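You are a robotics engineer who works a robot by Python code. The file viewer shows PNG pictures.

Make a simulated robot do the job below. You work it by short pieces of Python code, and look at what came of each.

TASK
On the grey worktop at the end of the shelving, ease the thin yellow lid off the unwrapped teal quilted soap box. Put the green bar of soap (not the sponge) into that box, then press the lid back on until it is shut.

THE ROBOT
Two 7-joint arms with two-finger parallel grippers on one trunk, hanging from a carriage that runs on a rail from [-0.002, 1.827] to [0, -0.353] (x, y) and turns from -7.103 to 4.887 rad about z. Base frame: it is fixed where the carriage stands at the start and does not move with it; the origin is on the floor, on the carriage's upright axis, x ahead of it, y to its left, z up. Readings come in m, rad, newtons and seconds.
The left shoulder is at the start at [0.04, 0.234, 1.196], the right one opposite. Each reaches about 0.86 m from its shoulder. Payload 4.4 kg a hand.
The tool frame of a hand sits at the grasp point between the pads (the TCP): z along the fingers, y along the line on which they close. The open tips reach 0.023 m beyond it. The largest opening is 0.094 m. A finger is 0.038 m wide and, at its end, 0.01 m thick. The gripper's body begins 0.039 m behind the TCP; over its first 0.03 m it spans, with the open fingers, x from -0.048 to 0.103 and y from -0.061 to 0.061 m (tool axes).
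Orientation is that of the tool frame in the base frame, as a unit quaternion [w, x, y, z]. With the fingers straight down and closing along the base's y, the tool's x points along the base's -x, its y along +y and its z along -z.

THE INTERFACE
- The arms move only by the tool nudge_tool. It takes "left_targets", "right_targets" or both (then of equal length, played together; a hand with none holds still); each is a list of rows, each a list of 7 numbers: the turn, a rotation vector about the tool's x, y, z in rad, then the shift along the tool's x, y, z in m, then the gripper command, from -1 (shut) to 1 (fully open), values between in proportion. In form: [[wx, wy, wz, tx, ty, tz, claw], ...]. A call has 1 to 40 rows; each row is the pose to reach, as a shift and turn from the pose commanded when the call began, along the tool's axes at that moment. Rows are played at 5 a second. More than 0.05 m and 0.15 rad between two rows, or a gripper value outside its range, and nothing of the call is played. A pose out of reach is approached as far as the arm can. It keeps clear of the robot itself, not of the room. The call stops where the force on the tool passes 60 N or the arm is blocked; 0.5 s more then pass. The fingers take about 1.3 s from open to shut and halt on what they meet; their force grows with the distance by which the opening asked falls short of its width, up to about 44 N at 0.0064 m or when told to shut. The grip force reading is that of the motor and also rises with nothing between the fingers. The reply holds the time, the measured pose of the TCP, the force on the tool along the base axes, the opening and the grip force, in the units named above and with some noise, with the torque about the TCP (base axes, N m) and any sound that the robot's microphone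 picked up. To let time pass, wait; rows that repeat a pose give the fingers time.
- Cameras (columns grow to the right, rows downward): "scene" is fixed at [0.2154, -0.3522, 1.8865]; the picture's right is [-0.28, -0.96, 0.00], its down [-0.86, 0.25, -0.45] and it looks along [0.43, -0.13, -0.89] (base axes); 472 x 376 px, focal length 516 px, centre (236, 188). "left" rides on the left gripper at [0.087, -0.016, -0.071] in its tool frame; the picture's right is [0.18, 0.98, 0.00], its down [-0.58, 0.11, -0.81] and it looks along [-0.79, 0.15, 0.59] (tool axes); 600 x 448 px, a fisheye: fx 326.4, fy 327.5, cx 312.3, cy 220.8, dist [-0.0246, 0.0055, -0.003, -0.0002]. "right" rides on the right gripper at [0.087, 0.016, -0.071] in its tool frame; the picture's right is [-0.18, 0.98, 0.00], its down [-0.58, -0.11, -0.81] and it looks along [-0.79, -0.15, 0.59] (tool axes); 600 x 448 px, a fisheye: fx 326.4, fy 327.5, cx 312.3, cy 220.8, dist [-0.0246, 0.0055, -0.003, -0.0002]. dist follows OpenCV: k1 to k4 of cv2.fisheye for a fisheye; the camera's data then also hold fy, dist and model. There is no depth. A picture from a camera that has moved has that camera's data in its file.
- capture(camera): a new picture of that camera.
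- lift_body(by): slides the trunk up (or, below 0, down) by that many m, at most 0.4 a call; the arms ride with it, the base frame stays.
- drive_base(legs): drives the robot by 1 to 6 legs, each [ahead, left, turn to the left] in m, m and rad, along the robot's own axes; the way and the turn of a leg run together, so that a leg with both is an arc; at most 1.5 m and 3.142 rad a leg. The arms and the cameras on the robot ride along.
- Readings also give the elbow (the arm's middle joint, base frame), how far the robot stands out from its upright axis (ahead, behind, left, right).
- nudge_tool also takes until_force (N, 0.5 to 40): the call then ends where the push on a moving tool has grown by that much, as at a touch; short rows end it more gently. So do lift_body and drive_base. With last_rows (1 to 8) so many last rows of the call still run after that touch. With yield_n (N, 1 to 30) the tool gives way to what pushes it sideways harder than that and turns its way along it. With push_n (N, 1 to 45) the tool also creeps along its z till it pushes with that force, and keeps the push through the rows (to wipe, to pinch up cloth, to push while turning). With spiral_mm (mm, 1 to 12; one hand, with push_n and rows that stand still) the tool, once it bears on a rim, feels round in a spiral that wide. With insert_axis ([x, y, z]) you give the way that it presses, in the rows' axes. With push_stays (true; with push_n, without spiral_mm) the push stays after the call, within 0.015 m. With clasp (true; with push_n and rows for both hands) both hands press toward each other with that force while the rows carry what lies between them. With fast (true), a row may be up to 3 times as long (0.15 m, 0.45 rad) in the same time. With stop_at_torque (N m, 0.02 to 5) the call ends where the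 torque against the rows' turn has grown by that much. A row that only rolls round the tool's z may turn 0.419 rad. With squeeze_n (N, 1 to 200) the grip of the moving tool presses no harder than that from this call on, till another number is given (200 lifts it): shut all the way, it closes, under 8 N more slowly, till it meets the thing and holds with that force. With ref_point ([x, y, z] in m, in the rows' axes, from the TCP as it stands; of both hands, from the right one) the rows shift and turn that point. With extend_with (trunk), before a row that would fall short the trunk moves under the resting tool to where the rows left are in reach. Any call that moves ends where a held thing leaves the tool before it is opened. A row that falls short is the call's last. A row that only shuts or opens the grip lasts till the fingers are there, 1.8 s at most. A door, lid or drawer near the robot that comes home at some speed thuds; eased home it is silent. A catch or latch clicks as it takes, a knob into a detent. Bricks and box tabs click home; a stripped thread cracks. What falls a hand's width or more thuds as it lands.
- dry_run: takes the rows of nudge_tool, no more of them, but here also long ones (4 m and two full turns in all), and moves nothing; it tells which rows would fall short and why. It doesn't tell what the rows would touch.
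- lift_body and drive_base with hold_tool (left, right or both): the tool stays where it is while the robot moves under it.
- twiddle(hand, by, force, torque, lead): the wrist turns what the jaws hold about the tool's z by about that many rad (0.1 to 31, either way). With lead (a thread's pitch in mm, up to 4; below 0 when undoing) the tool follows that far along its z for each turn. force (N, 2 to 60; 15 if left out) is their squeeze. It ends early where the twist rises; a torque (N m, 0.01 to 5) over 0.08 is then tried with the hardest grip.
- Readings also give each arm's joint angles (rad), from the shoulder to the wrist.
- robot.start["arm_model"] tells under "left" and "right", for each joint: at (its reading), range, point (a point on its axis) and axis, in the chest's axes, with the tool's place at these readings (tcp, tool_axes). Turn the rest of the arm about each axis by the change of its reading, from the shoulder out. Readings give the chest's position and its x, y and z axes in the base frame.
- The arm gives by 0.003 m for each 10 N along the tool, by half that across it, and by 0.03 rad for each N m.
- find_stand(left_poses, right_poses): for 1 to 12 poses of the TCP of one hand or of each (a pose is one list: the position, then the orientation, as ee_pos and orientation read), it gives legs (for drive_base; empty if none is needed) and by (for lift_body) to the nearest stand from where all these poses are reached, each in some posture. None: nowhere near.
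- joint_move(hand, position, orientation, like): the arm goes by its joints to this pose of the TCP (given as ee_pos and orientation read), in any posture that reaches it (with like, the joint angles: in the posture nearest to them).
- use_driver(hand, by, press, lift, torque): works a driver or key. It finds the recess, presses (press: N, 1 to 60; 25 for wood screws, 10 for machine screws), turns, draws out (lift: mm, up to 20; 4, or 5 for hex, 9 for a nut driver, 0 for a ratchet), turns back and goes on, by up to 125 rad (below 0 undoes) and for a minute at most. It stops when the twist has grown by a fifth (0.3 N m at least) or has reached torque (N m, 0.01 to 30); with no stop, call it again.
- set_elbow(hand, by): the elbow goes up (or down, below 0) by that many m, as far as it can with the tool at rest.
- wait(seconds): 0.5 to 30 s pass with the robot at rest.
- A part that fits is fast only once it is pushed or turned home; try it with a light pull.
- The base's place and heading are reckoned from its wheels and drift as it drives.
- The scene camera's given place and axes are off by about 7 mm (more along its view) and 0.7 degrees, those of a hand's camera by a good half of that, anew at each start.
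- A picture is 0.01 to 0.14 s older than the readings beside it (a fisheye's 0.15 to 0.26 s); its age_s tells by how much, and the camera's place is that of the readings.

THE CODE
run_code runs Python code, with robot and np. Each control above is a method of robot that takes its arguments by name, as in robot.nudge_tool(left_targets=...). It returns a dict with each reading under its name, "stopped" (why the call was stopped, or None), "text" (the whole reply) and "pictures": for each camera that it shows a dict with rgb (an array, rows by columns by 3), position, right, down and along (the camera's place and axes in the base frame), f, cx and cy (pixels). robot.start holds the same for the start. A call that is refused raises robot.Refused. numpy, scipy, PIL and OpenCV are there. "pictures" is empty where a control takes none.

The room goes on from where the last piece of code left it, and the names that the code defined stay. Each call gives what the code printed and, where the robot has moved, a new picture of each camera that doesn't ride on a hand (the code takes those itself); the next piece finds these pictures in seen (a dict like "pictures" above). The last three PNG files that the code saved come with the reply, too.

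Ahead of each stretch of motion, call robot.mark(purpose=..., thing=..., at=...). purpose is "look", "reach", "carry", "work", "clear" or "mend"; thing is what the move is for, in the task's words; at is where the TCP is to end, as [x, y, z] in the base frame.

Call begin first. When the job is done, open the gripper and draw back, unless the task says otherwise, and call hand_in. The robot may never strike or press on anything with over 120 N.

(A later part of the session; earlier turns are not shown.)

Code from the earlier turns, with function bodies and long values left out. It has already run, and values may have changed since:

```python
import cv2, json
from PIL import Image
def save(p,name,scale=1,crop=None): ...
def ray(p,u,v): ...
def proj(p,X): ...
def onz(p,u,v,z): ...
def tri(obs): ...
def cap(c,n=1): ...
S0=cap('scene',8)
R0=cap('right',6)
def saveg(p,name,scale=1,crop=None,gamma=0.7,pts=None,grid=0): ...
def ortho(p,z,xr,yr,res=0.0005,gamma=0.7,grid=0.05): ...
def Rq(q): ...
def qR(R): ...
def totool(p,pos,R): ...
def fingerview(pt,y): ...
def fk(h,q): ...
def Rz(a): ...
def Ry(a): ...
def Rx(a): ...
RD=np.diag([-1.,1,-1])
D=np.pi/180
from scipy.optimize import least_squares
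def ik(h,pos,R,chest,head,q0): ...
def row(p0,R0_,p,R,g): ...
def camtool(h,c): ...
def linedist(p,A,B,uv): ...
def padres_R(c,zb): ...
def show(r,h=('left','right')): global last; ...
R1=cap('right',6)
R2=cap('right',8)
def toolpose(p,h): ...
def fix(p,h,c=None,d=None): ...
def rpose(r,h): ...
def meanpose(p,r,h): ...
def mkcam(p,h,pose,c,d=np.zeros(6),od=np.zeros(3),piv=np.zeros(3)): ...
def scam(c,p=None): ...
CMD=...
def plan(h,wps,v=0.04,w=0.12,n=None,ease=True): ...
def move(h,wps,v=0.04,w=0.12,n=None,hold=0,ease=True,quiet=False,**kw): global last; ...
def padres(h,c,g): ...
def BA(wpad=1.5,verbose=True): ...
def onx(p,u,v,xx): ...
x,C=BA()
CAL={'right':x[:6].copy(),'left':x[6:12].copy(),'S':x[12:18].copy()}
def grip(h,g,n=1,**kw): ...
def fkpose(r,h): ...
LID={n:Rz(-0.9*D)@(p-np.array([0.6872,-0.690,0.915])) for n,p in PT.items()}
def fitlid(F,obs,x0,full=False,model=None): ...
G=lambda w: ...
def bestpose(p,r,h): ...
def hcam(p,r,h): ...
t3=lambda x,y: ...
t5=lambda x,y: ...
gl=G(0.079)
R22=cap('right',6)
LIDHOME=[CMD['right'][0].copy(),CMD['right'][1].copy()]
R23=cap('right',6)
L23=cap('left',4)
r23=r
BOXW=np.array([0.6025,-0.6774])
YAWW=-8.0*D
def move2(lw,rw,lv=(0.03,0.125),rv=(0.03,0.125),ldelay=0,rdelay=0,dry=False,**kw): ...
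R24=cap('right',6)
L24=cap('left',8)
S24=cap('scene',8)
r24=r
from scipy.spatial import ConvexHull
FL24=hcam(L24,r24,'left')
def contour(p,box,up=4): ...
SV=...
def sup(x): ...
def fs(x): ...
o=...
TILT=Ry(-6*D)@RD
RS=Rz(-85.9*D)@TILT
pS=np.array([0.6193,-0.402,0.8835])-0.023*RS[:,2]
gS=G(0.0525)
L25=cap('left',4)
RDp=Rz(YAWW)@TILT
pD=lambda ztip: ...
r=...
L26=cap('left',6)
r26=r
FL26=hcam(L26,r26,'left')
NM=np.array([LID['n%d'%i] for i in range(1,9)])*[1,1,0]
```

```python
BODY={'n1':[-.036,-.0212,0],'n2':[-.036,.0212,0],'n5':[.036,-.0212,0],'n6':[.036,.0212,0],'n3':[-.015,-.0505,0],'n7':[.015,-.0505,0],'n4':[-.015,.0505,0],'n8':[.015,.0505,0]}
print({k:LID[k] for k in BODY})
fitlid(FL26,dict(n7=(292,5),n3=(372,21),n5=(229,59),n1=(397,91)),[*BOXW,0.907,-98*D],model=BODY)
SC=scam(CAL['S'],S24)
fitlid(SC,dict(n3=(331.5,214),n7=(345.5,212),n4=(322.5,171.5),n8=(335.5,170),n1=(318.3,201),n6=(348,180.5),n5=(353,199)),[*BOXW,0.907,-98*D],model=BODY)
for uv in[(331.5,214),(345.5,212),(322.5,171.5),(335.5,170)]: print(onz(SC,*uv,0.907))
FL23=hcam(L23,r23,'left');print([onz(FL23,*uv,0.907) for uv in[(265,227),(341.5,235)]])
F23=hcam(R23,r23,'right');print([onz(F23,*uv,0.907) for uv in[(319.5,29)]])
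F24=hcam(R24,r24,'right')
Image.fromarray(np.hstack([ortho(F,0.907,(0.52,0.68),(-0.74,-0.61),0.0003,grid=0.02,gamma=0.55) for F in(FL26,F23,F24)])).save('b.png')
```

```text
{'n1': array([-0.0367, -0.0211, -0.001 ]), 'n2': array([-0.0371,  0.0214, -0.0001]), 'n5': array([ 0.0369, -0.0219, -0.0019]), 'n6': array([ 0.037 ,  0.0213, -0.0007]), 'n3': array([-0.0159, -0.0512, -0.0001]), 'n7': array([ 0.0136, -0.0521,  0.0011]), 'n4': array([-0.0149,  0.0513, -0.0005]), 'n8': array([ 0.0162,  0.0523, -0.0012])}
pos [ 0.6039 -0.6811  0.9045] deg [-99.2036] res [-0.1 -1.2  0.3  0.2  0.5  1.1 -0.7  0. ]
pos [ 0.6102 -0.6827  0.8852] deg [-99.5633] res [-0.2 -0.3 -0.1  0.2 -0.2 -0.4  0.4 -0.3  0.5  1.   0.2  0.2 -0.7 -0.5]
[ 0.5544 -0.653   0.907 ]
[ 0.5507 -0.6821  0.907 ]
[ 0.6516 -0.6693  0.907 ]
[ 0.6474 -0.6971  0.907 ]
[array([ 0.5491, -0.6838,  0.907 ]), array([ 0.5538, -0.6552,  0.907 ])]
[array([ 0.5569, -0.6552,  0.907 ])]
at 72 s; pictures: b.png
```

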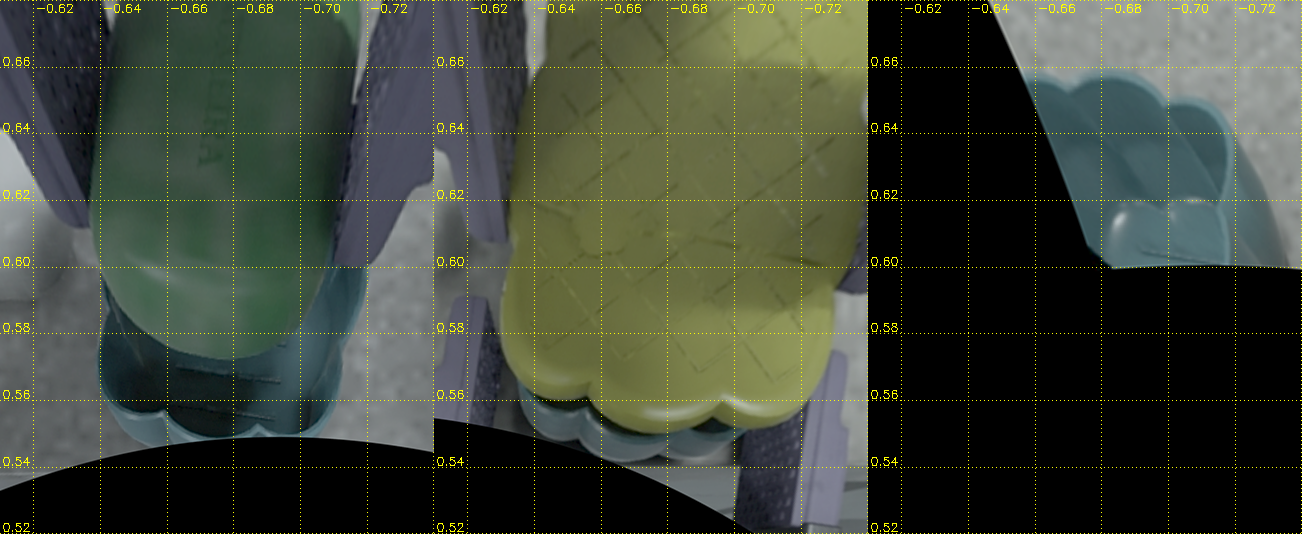

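```python
R26=cap('right',6)
RDp=Rz(-9.2*D)@TILT
pD=lambda ztip: np.array([0.6035,-0.6806,ztip])-0.023*RDp[:,2]
robot.mark(purpose='carry',thing='green bar of soap',at=[float(z) for z in pD(0.9105)])
r=move('left',[(pD(0.925),RDp,gS),(pD(0.9105),RDp,gS)],v=0.005,w=0.05,until_force=3)
L27=cap('left',4);r27=r
saveg(L27,'a.png',3,(100,0,520,290),grid=20,gamma=0.55)
Image.fromarray(np.hstack([cv2.resize(p['rgb'][:110,470:],None,fx=5,fy=5,interpolation=cv2.INTER_CUBIC) for p in(R24,R26)])).save('b.png')
```

```text
stopped: None
time_s: 73.4
left_ee_pos: [0.6023, -0.6801, 0.9328]
left_orientation: [0.053, 0.08, 0.995, -0.004]
left_force: [0.3, -0.4, 0.4]
left_torque: [-0.01, 0.01, 0.01]
left_gripper_width: 0.0545
left_grip_force: 15.5
left_joint angles: [1.665, -0.166, -1.799, 0.572, 1.737, -1.461, 1.007]
left_elbow: [0.4242, -0.3925, 1.1002]
left joints allow a turn about the tool's z of: [4.014, -1.92]
trunk travel left (down, up): [-0.213, 0.557]
robot x, y, heading: [-0.0019, -0.3502, -0.441]
stands out: [0.795, 0.094, 0.3, 0.392]
chest position: [0.0001, -0.3486, 1.0752]
chest axes: [[0.9048, -0.4259, -0.0001], [0.4259, 0.9048, 0.0], [0.0001, 0.0, 1.0]]
at 73 s; pictures: scene, a.png, b.png
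```

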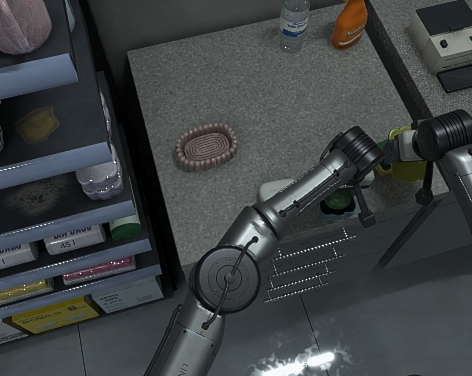

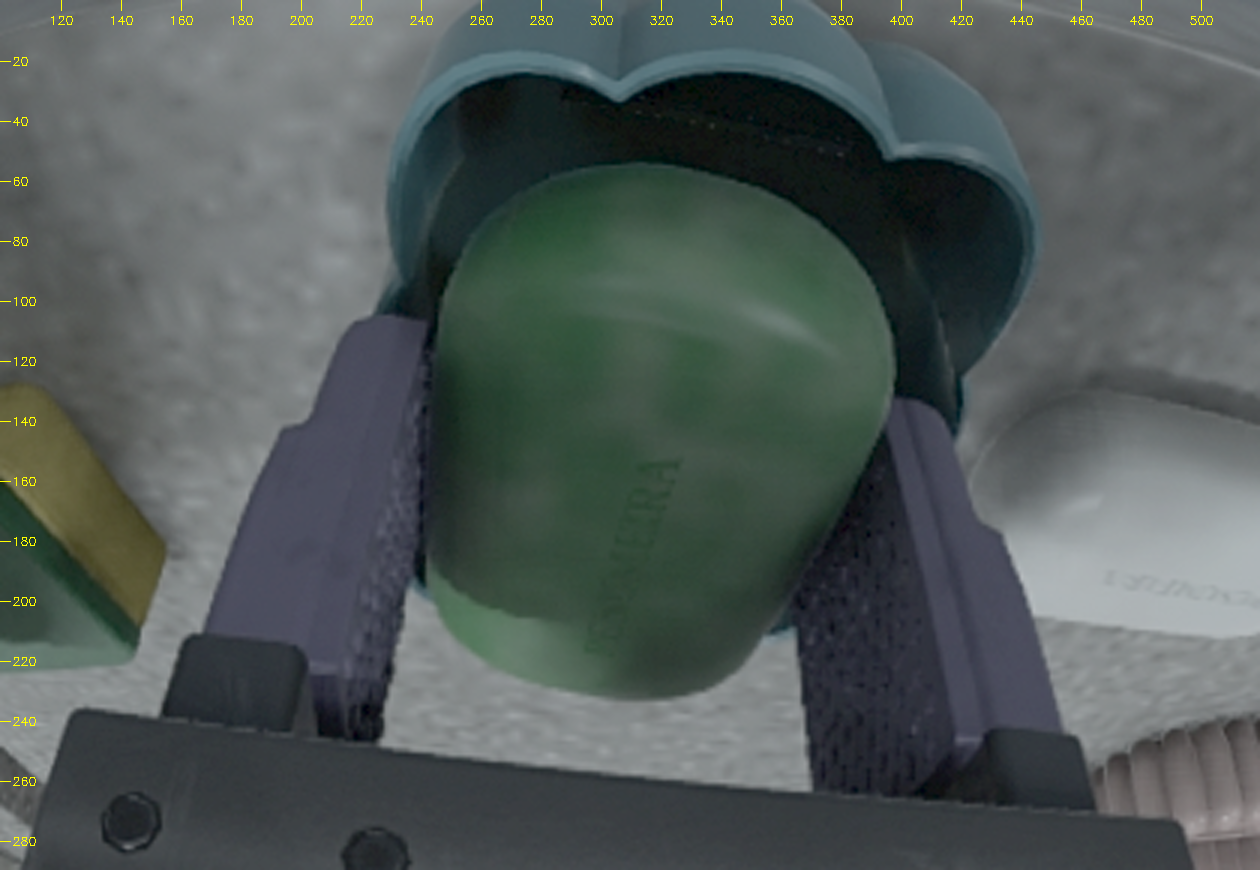

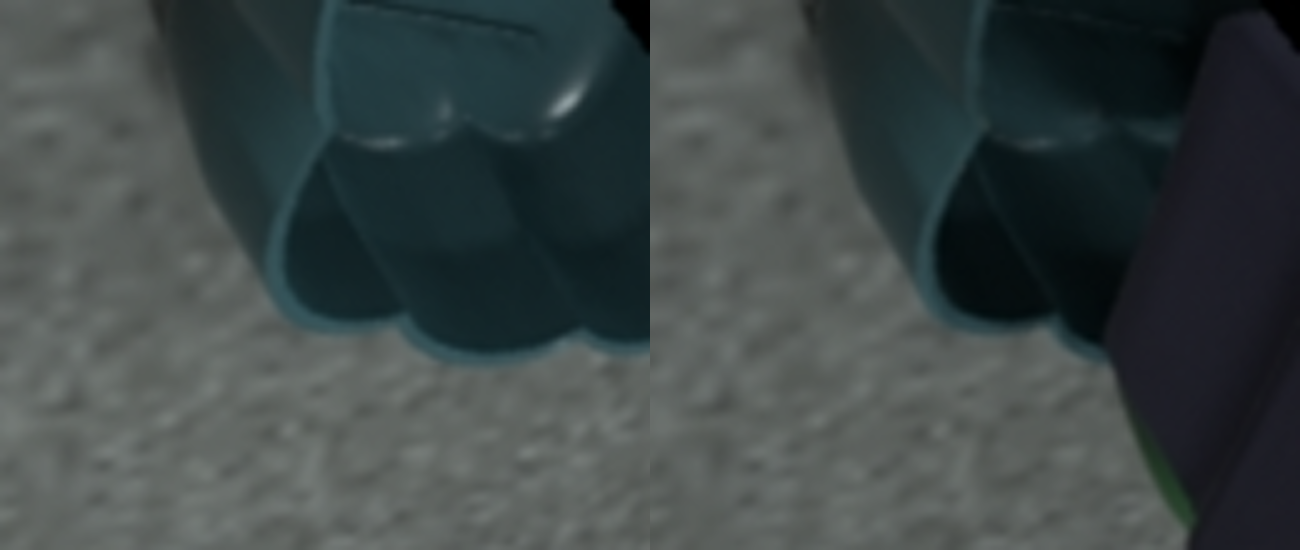

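```python
robot.mark(purpose='clear',thing='green bar of soap',at=[0.505,-0.54,0.928])
gO=G(0.064)
r=grip('left',gO,1)
L28=cap('left',1);L28=cap('left',3);r28=r
saveg(L28,'a.png',3,(100,0,520,290),grid=20,gamma=0.55)
R28=cap('right',4)
Image.fromarray(np.hstack([cv2.resize(p['rgb'][:110,470:],None,fx=5,fy=5,interpolation=cv2.INTER_CUBIC) for p in(R24,R28)])).save('b.png')
RPARK=Rz(-60*D)@Ry(-45*D)@RD
lw=[(pD(0.935)+[-0.004,0.004,0],RDp,gO),([0.555,-0.60,0.968],Rz(-33*D)@Ry(-24*D)@RD,1),([0.505,-0.54,0.928],RPARK,1)]
rw=[(LIDHOME[0]+[0,-0.02,0.033],LIDHOME[1],gl),(LIDHOME[0]+[0,0,0.018],LIDHOME[1],gl)]
move2(lw,rw,lv=(0.02,0.11),rv=(0.017,0.06),rdelay=5,dry=True)
```

```text
stopped: None
time_s: 74.2
left_ee_pos: [0.6024, -0.68, 0.9328]
left_orientation: [0.053, 0.08, 0.995, -0.004]
left_force: [-0.1, 0.0, -0.1]
left_mean force: [-0.21, -0.2, 0.15]
left_torque: [0.0, 0.01, 0.0]
left_gripper_width: 0.0636
left_grip_force: 0.0
left_joint angles: [1.665, -0.166, -1.799, 0.572, 1.737, -1.461, 1.007]
left_elbow: [0.4258, -0.3893, 1.1024]
left joints allow a turn about the tool's z of: [4.014, -1.92]
trunk travel left (down, up): [-0.213, 0.557]
robot x, y, heading: [-0.0019, -0.3502, -0.441]
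stands out: [0.796, 0.094, 0.3, 0.392]
chest position: [0.0001, -0.3486, 1.0752]
chest axes: [[0.9048, -0.4259, 0.0], [0.4259, 0.9048, 0.0], [0.0, 0.0, 1.0]]
14 17
every row is in reach
at 74 s; pictures: scene, a.png, b.png
```

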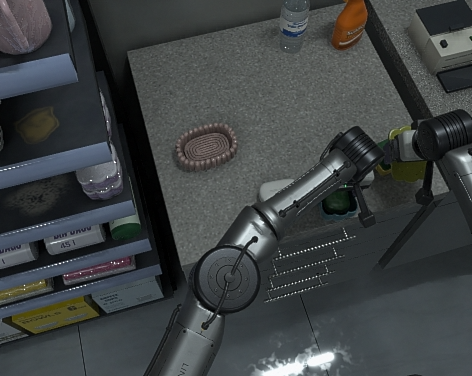

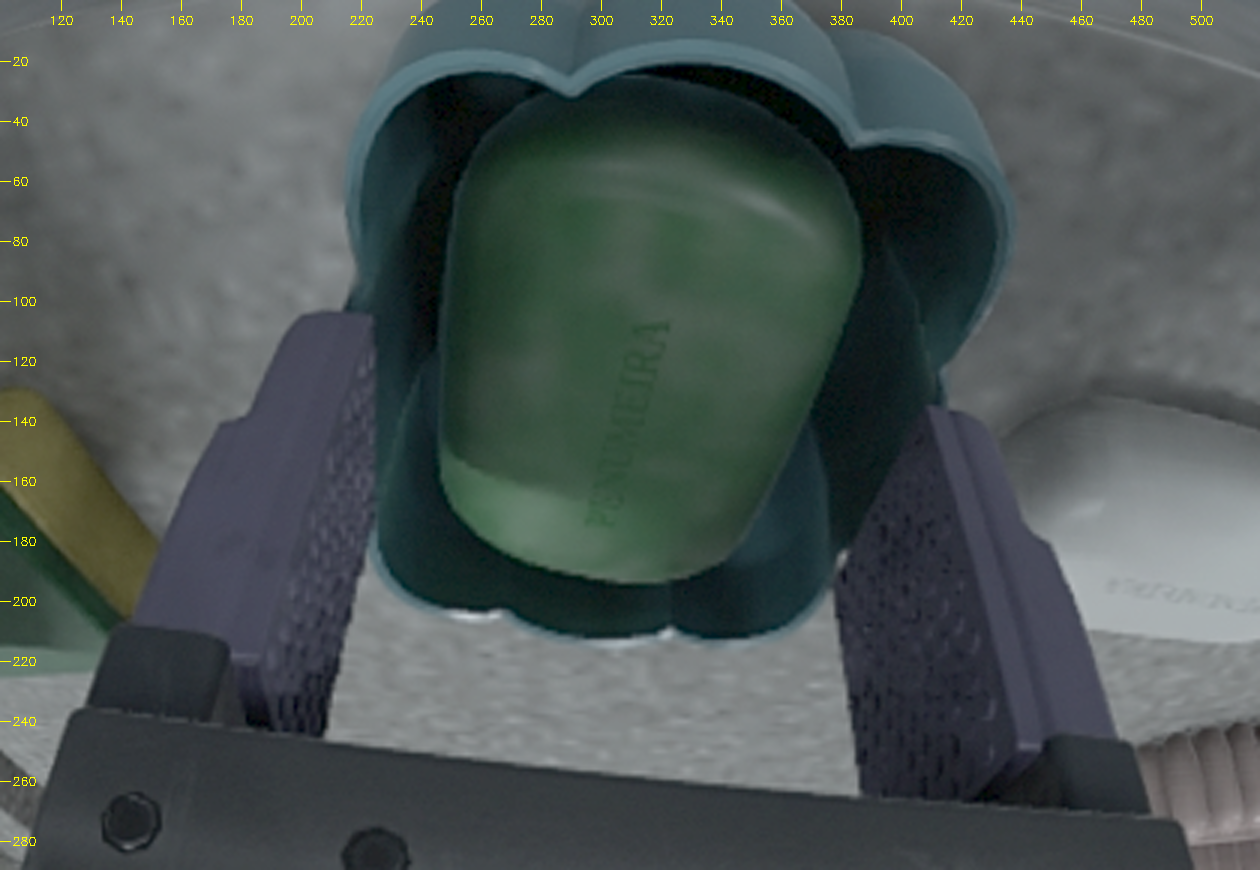

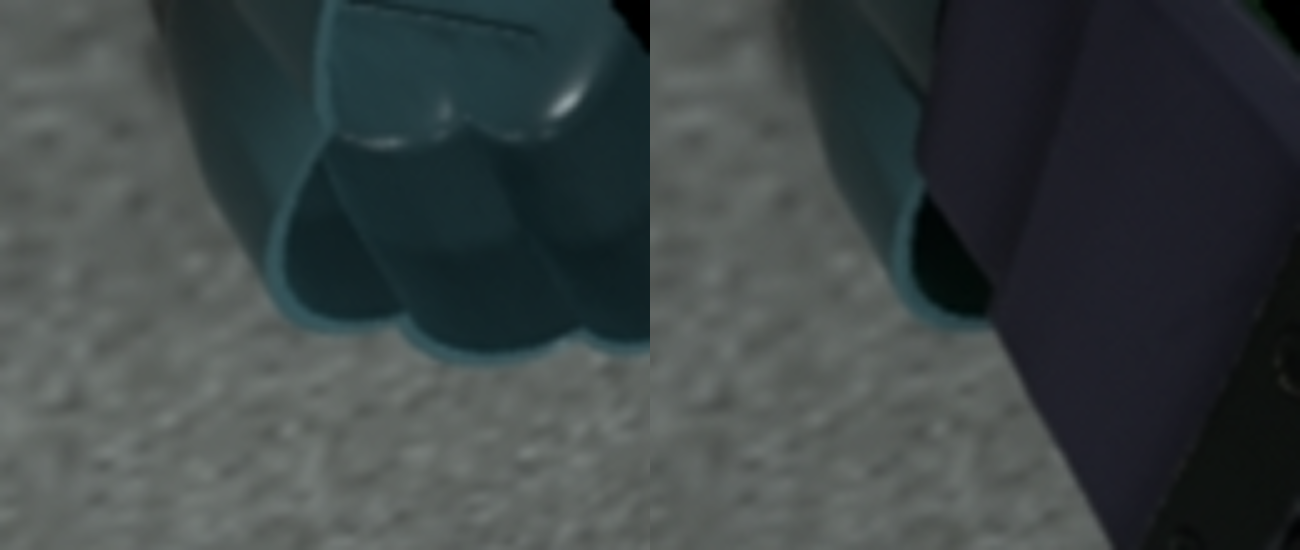

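```python
FL27=hcam(L27,r27,'left')
a=fitlid(FL27,dict(n7=t3(618,92),n3=t3(893,152),n5=t3(396,270),n1=t3(963,376)),[*BOXW,0.907,-98*D],model=BODY)
b=fitlid(FL27,dict(n7=t3(570,88),n3=t3(853,139),n5=t3(356,278),n1=t3(942,371)),[*BOXW,0.907,-98*D],model=BODY)
fitlid(FL27,dict(n7=t3(570,88),n3=t3(853,139),n5=t3(356,278),n1=t3(942,371),n8=t3(502,614),n4=t3(672,632)),[*BOXW,0.907,-98*D],model=BODY)
robot.mark(purpose='clear',thing='green bar of soap',at=[0.505,-0.54,0.928])
r=move('left',lw,v=0.02,w=0.11);print(r['right_grip_force'])
R29=cap('right',6);L29=cap('left',8);S29=cap('scene',8);r29=r
def ecc(A,B,mask):
    Wm=np.eye(2,3,dtype=np.float32)
    cc,Wm=cv2.findTransformECC(A,B,Wm,cv2.MOTION_EUCLIDEAN,(3,200,1e-6),mask,5);return cc,Wm
O=[ortho(scam(CAL['S'],S),0.907,(0.52,0.68),(-0.75,-0.60),0.00025,grid=0.02) for S in(S24,S29)]
Image.fromarray(np.hstack(O)).save('a.png')
Image.fromarray(np.hstack([cv2.resize(p['rgb'][:110,470:],None,fx=5,fy=5,interpolation=cv2.INTER_CUBIC) for p in(R24,R29)])).save('b.png')
saveg(L29,'c.png',3,(100,0,520,290),grid=20,gamma=0.55)
```

```text
pos [ 0.6049 -0.678   0.9032] deg [-99.8455] res [-0.3 -1.7  0.6 -0.2  1.1  1.6 -1.4  0.5]
pos [ 0.6034 -0.6817  0.9052] deg [-98.4709] res [-1.2 -1.5  1.3  0.1  1.4  1.2 -1.6  0.3]
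pos [ 0.6039 -0.6813  0.9042] deg [-98.0356] res [-0.9 -1.3  0.7 -0.5  2.9  1.1 -1.6 -1.1 -0.2  1.2 -1.1  1.6]
stopped: None
time_s: 77.5
left_ee_pos: [0.5051, -0.5421, 0.9275]
left_orientation: [0.331, 0.463, 0.8, -0.191]
left_force: [0.2, -0.6, -0.1]
left_torque: [0.0, 0.02, -0.03]
left_gripper_width: 0.0919
left_grip_force: 0.0
left_joint angles: [1.81, 0.559, -1.962, 2.03, 0.86, -0.817, 1.237]
left_elbow: [0.5054, -0.1368, 1.1454]
left joints allow a turn about the tool's z of: [5.061, -3.142]
trunk travel left (down, up): [-0.213, 0.557]
robot x, y, heading: [-0.0019, -0.3502, -0.441]
stands out: [0.796, 0.094, 0.483, 0.392]
chest position: [0.0001, -0.3486, 1.0754]
chest axes: [[0.9048, -0.4259, 0.0], [0.4259, 0.9048, 0.0], [0.0, 0.0, 1.0]]
7.8
at 77 s; pictures: scene, a.png, b.png, c.png
```

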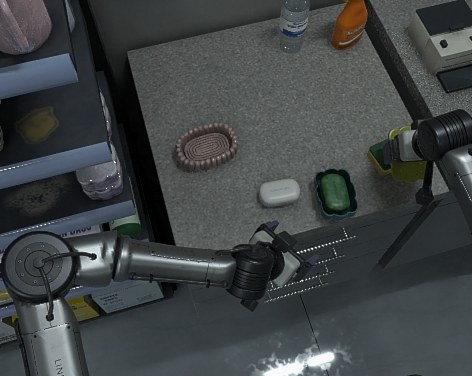

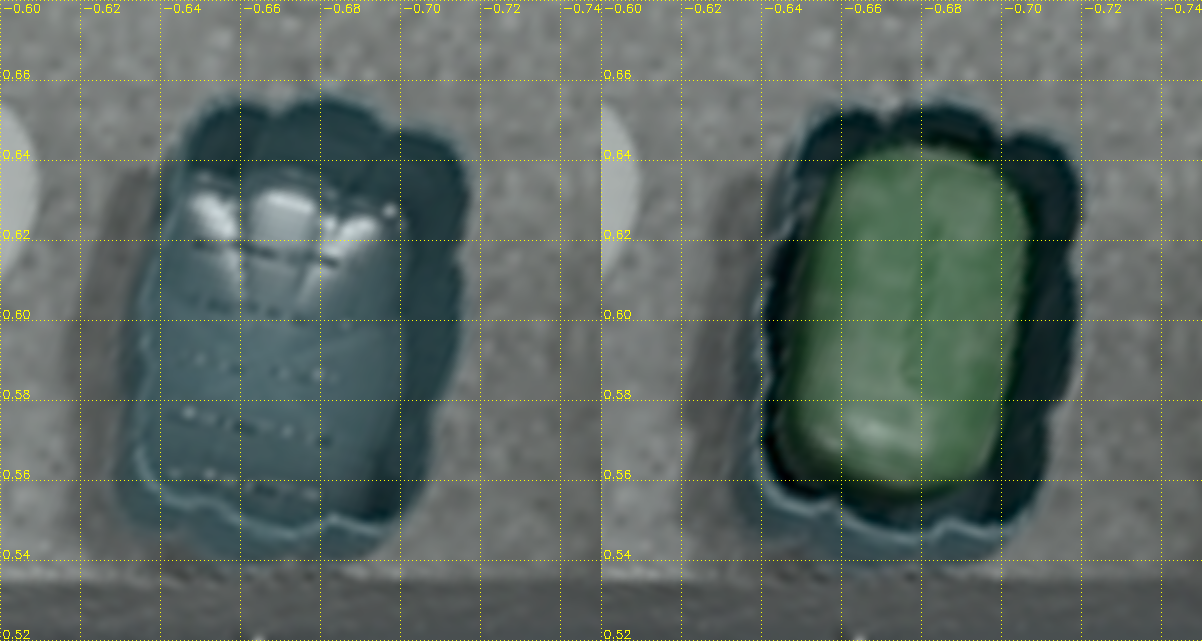

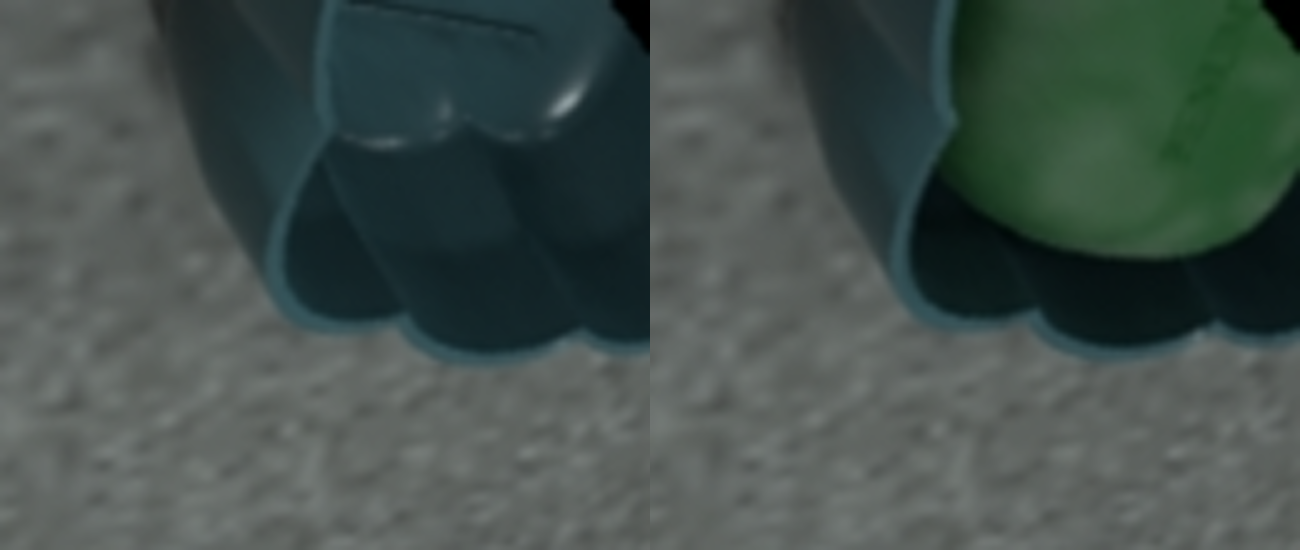

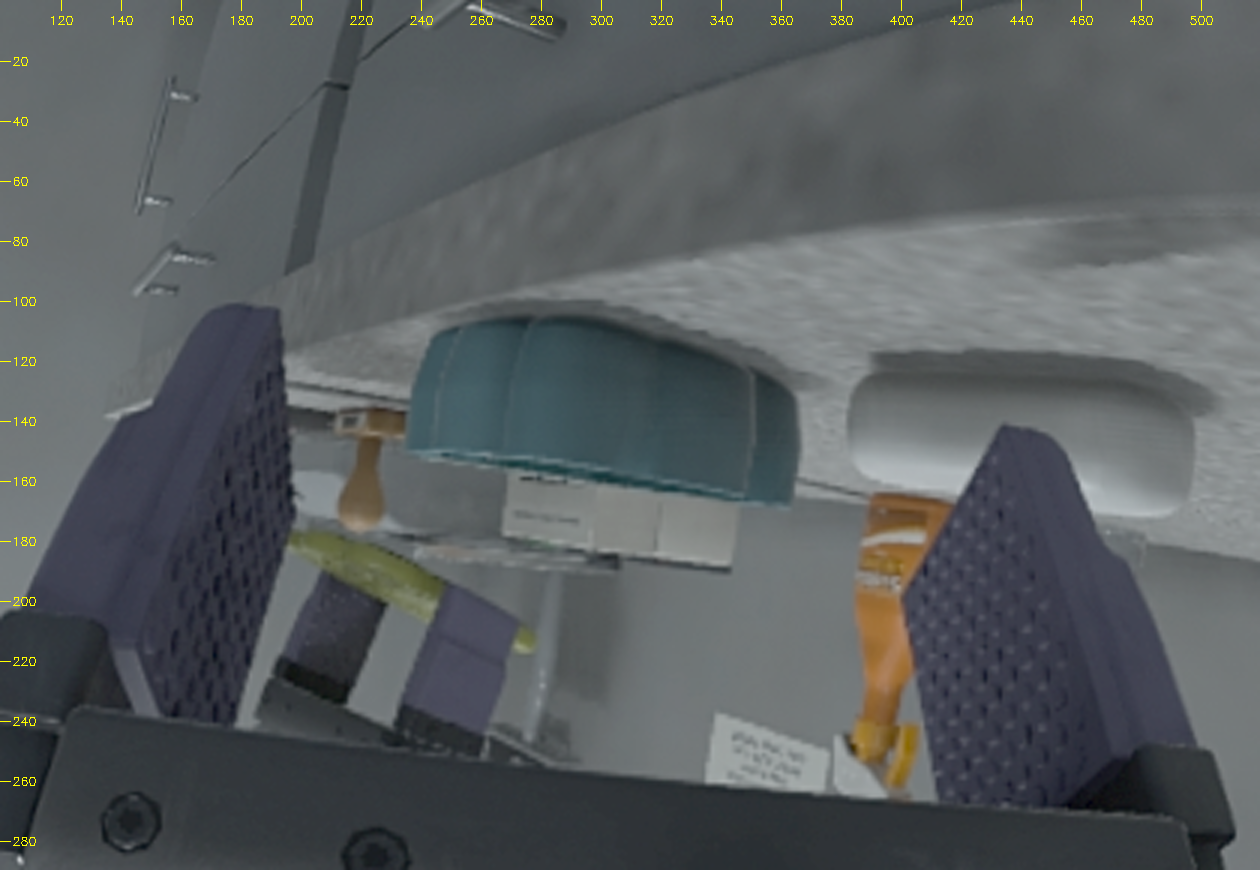

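```python
pL=LIDHOME[0]+[-0.001,-0.0037,0];RL=Rz(1.0*D)@LIDHOME[1]
robot.mark(purpose='carry',thing='thin yellow lid',at=[float(z) for z in pL])
r=move('right',[(pL+[0,-0.025,0.033],RL,gl),(pL+[0,0,0.018],RL,gl)],v=0.017,w=0.06)
R30=cap('right',8);L30=cap('left',8);r30=r;F30=hcam(R30,r30,'right');print(bestpose(R30,r30,'right'),bestpose(R23,r23,'right'))
g=lambda p:cv2.resize((255*(p['rgb'][:100,165:415]/255.)**0.6).astype(np.uint8),None,fx=5,fy=5,interpolation=cv2.INTER_CUBIC)
Image.fromarray(np.vstack([g(R23),g(R30)])).save('a.png')
saveg(R30,'b.png',3,(100,0,520,290),grid=20)
saveg(L30,'c.png',7,(210,90,400,220),grid=10,gamma=0.55)
```

```text
stopped: None
time_s: 80.3
right_ee_pos: [0.6017, -0.6802, 0.949]
right_orientation: [-0.003, 0.063, 0.998, -0.004]
right_force: [0.4, -0.4, -0.4]
right_torque: [0.0, -0.01, -0.03]
right_gripper_width: 0.0809
right_grip_force: 8.2
right_joint angles: [1.531, 0.052, -1.306, 0.761, 1.346, -1.726, 0.372]
right_elbow: [0.2817, -0.7298, 1.0686]
right joints allow a turn about the tool's z of: [2.618, -3.316]
trunk travel left (down, up): [-0.213, 0.557]
robot x, y, heading: [-0.0019, -0.3502, -0.441]
stands out: [0.739, 0.094, 0.483, 0.304]
chest position: [0.0002, -0.3486, 1.0754]
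chest axes: [[0.9048, -0.4259, 0.0], [0.4259, 0.9048, 0.0], [0.0, 0.0, 1.0]]
(array([ 0.6009, -0.68  ,  0.9496]), array([[-0.9921,  0.1253, -0.0049],
       [ 0.1254,  0.9921, -0.0062],
       [ 0.004 , -0.0068, -1.    ]])) (array([ 0.603 , -0.6769,  0.9508]), array([[-0.9893,  0.1459,  0.0005],
       [ 0.1459,  0.9893, -0.0048],
       [-0.0012, -0.0046, -1.    ]]))
at 80 s; pictures: scene, a.png, b.png, c.png
```

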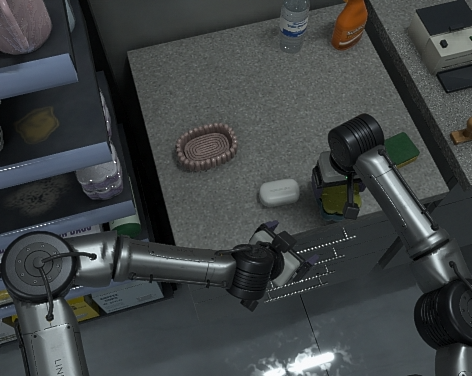

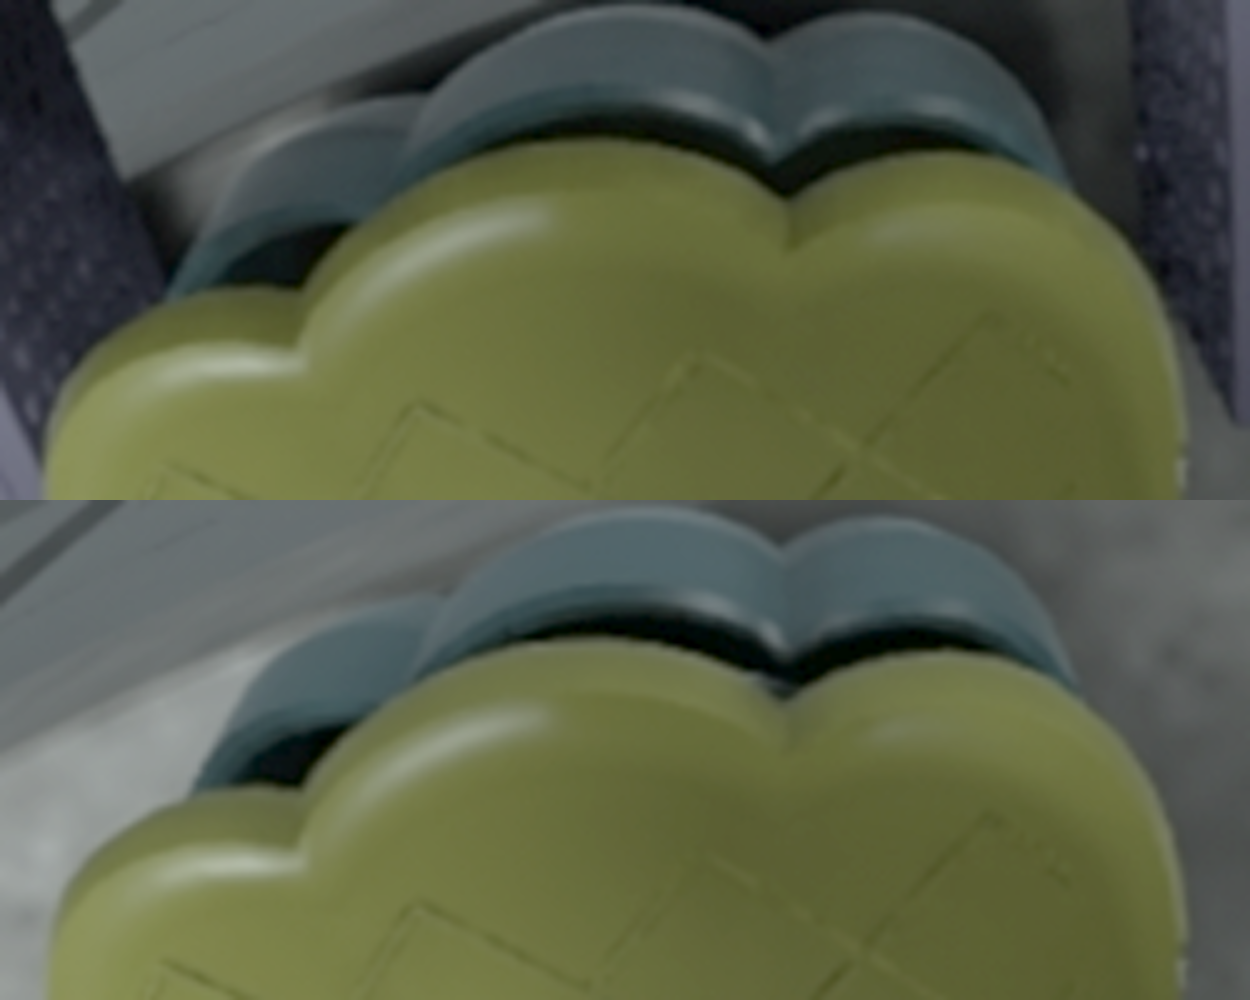

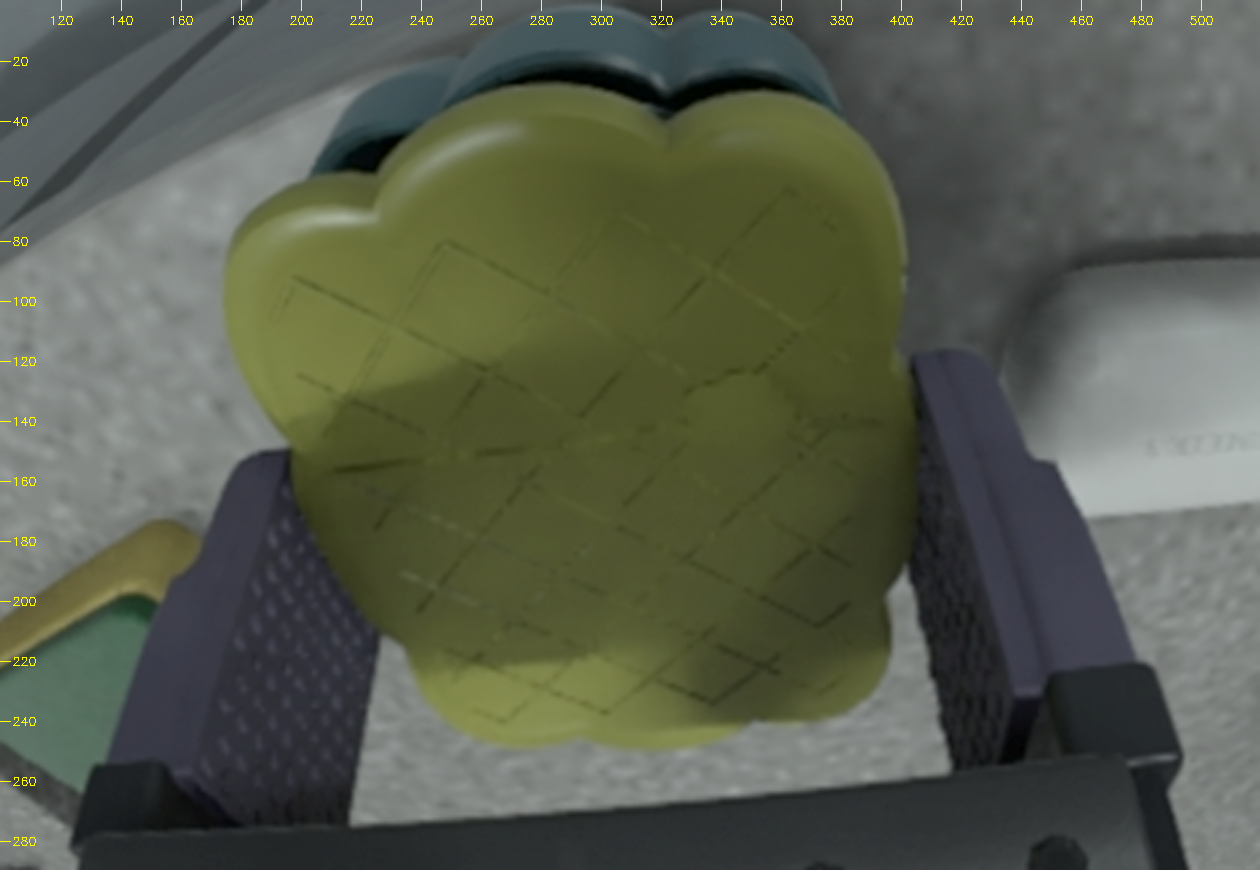

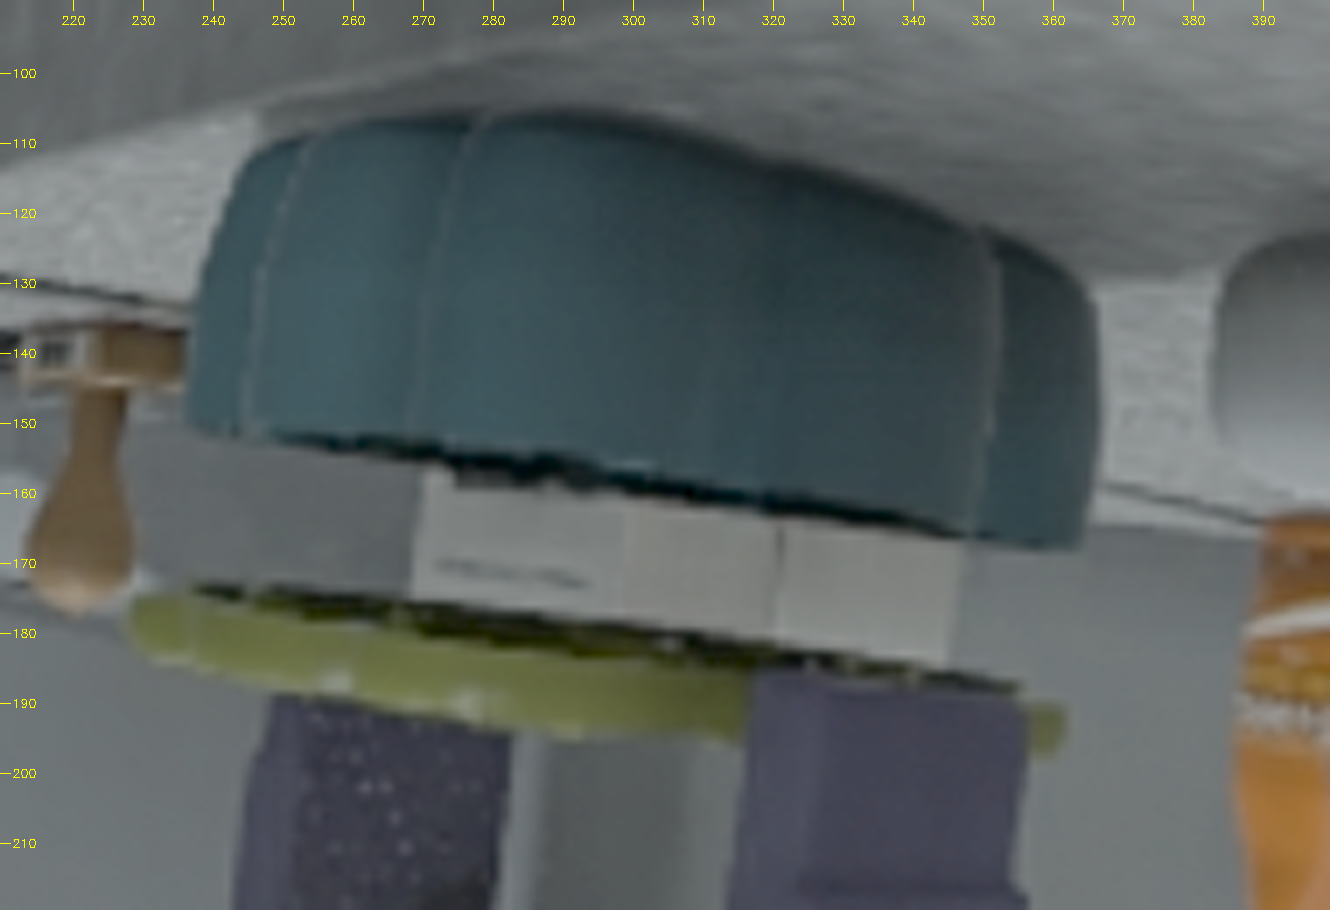

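```python
FL30=hcam(L30,r30,'left')
def az(uv): o,d=ray(FL30,*uv);return np.arctan2(d[1],d[0])
print('lid-body mm (left view): ',(az((227.8,178))-az((235.8,149)))*240,(az((362,193.5))-az((364.6,166)))*290)
def rimpts(F,p):
    # inner edge of the rim: teal to dark, along columns
    a=cv2.GaussianBlur(p['rgb'][...,2].astype(np.float32),(0,0),0.8);out=[]
    return a
def tl(p,r):
    t,R=bestpose(p,r,'right');F=hcam(p,r,'right');yaw=np.arctan2(R[0,1],R[1,1])
    q=dict(F);A=Rz(yaw);q['position']=A@(F['position']-np.r_[t[:2]+0.023*R[:2,2],0])
    for k in('right','down','along'): q[k]=A@F[k]
    return ortho(q,0.907,(-0.07,-0.03),(-0.045,0.045),0.0001,grid=0,gamma=0.5)
A,B=tl(R23,r23),tl(R30,r30)
mask=((A[...,2].astype(int)>A[...,0]+8)|(A.sum(2)<150))&(A.sum(2)>0)
yel=cv2.dilate((A[...,0].astype(int)>A[...,2]+10).astype(np.uint8),np.ones((21,21),np.uint8))>0
near=cv2.dilate(yel.astype(np.uint8),np.ones((101,61),np.uint8))>0
mask=(mask&~yel&near);mask[:,:110]=0;mask[:,720:]=0
hp=lambda I:(lambda g:g-cv2.GaussianBlur(g,(0,0),15))(np.log(I[...,2].astype(np.float32)+10))
cc,Wm=ecc(hp(A),hp(B),mask.astype(np.uint8));print(cc,Wm,np.degrees(np.arctan2(Wm[1,0],Wm[0,0])))
for pt in([450,250,1],[450,-300,1]): print('shift right,down mm',(Wm@pt-pt[:2])*0.1)
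A2=A.copy();A2[mask]=A2[mask]//2+[100,0,0]
Image.fromarray(np.vstack([A,B,A2])).save('a.png')
```

```text
lid-body mm (left view):  -3.097938164572973 1.2751283262632407
0.8394329254769146 [[  1.       0.0028 -10.8685]
 [ -0.0028   1.       2.7879]] -0.1599854
shift right,down mm [-1.0172  0.153 ]
shift right,down mm [-1.1708  0.1533]
at 80 s; pictures: a.png
```

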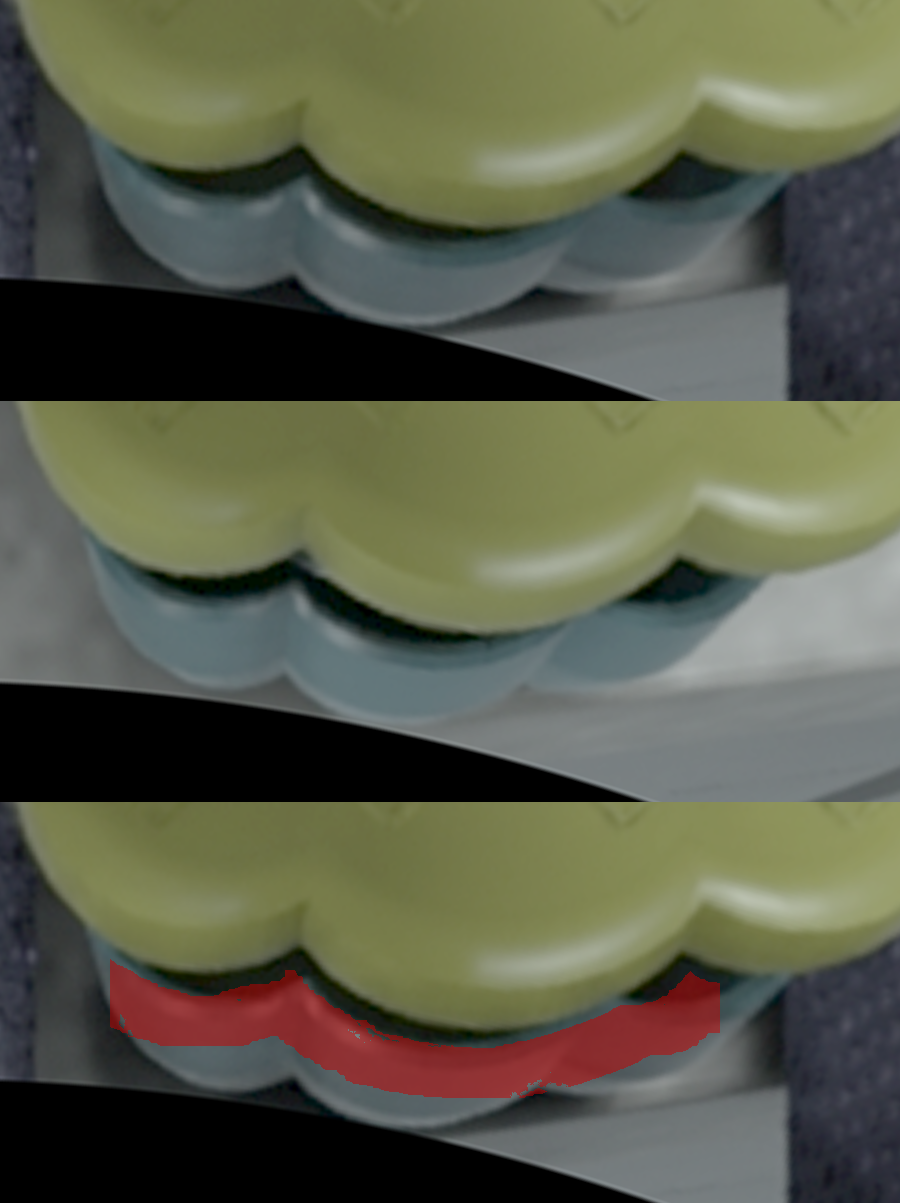

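```python
pL=pL+RL@[-0.0002,0.0011,0]
robot.mark(purpose='carry',thing='thin yellow lid',at=[float(z) for z in pL])
p0,R0_,_=CMD['right']
rows=[[float(z) for z in row(p0,R0_,pL+[0,0,dz],RL,gl)] for dz in(0.016,0.012,0.008,0.005,0.003,0.0015,0.0005,-0.0003)]
r=robot.nudge_tool(right_targets=rows,until_force=4);show(r,('right',))
CMD['right']=[pL+[0,0,-0.0003] if r['stopped'] is None else np.array(r['right_ee_pos']),RL,gl]
R31=cap('right',8);L31=cap('left',8);r31=r;print(bestpose(R31,r31,'right'))
Image.fromarray(np.vstack([g(R22),g(R31)])).save('a.png')
saveg(L31,'c.png',7,(210,90,400,220),grid=10,gamma=0.55)
```

```text
stopped: None
time_s: 82.2
right_ee_pos: [0.6024, -0.6798, 0.9319]
right_orientation: [-0.001, 0.062, 0.998, -0.002]
right_force: [0.1, 0.3, 0.1]
right_torque: [0.01, -0.02, 0.01]
right_gripper_width: 0.0809
right_grip_force: 7.8
right_joint angles: [1.517, 0.054, -1.347, 0.761, 1.368, -1.686, 0.374]
right_elbow: [0.2803, -0.7292, 1.0629]
right joints allow a turn about the tool's z of: [2.618, -3.316]
trunk travel left (down, up): [-0.213, 0.557]
robot x, y, heading: [-0.0019, -0.3502, -0.441]
stands out: [0.74, 0.094, 0.483, 0.304]
chest position: [0.0005, -0.3485, 1.0766]
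chest axes: [[0.9048, -0.4259, 0.0], [0.4259, 0.9048, 0.0], [0.0, 0.0, 1.0]]
(array([ 0.6023, -0.6791,  0.9322]), array([[-0.9923,  0.1241, -0.0019],
       [ 0.1241,  0.9923, -0.0046],
       [ 0.0013, -0.0048, -1.    ]]))
at 82 s; pictures: scene, a.png, c.png
```

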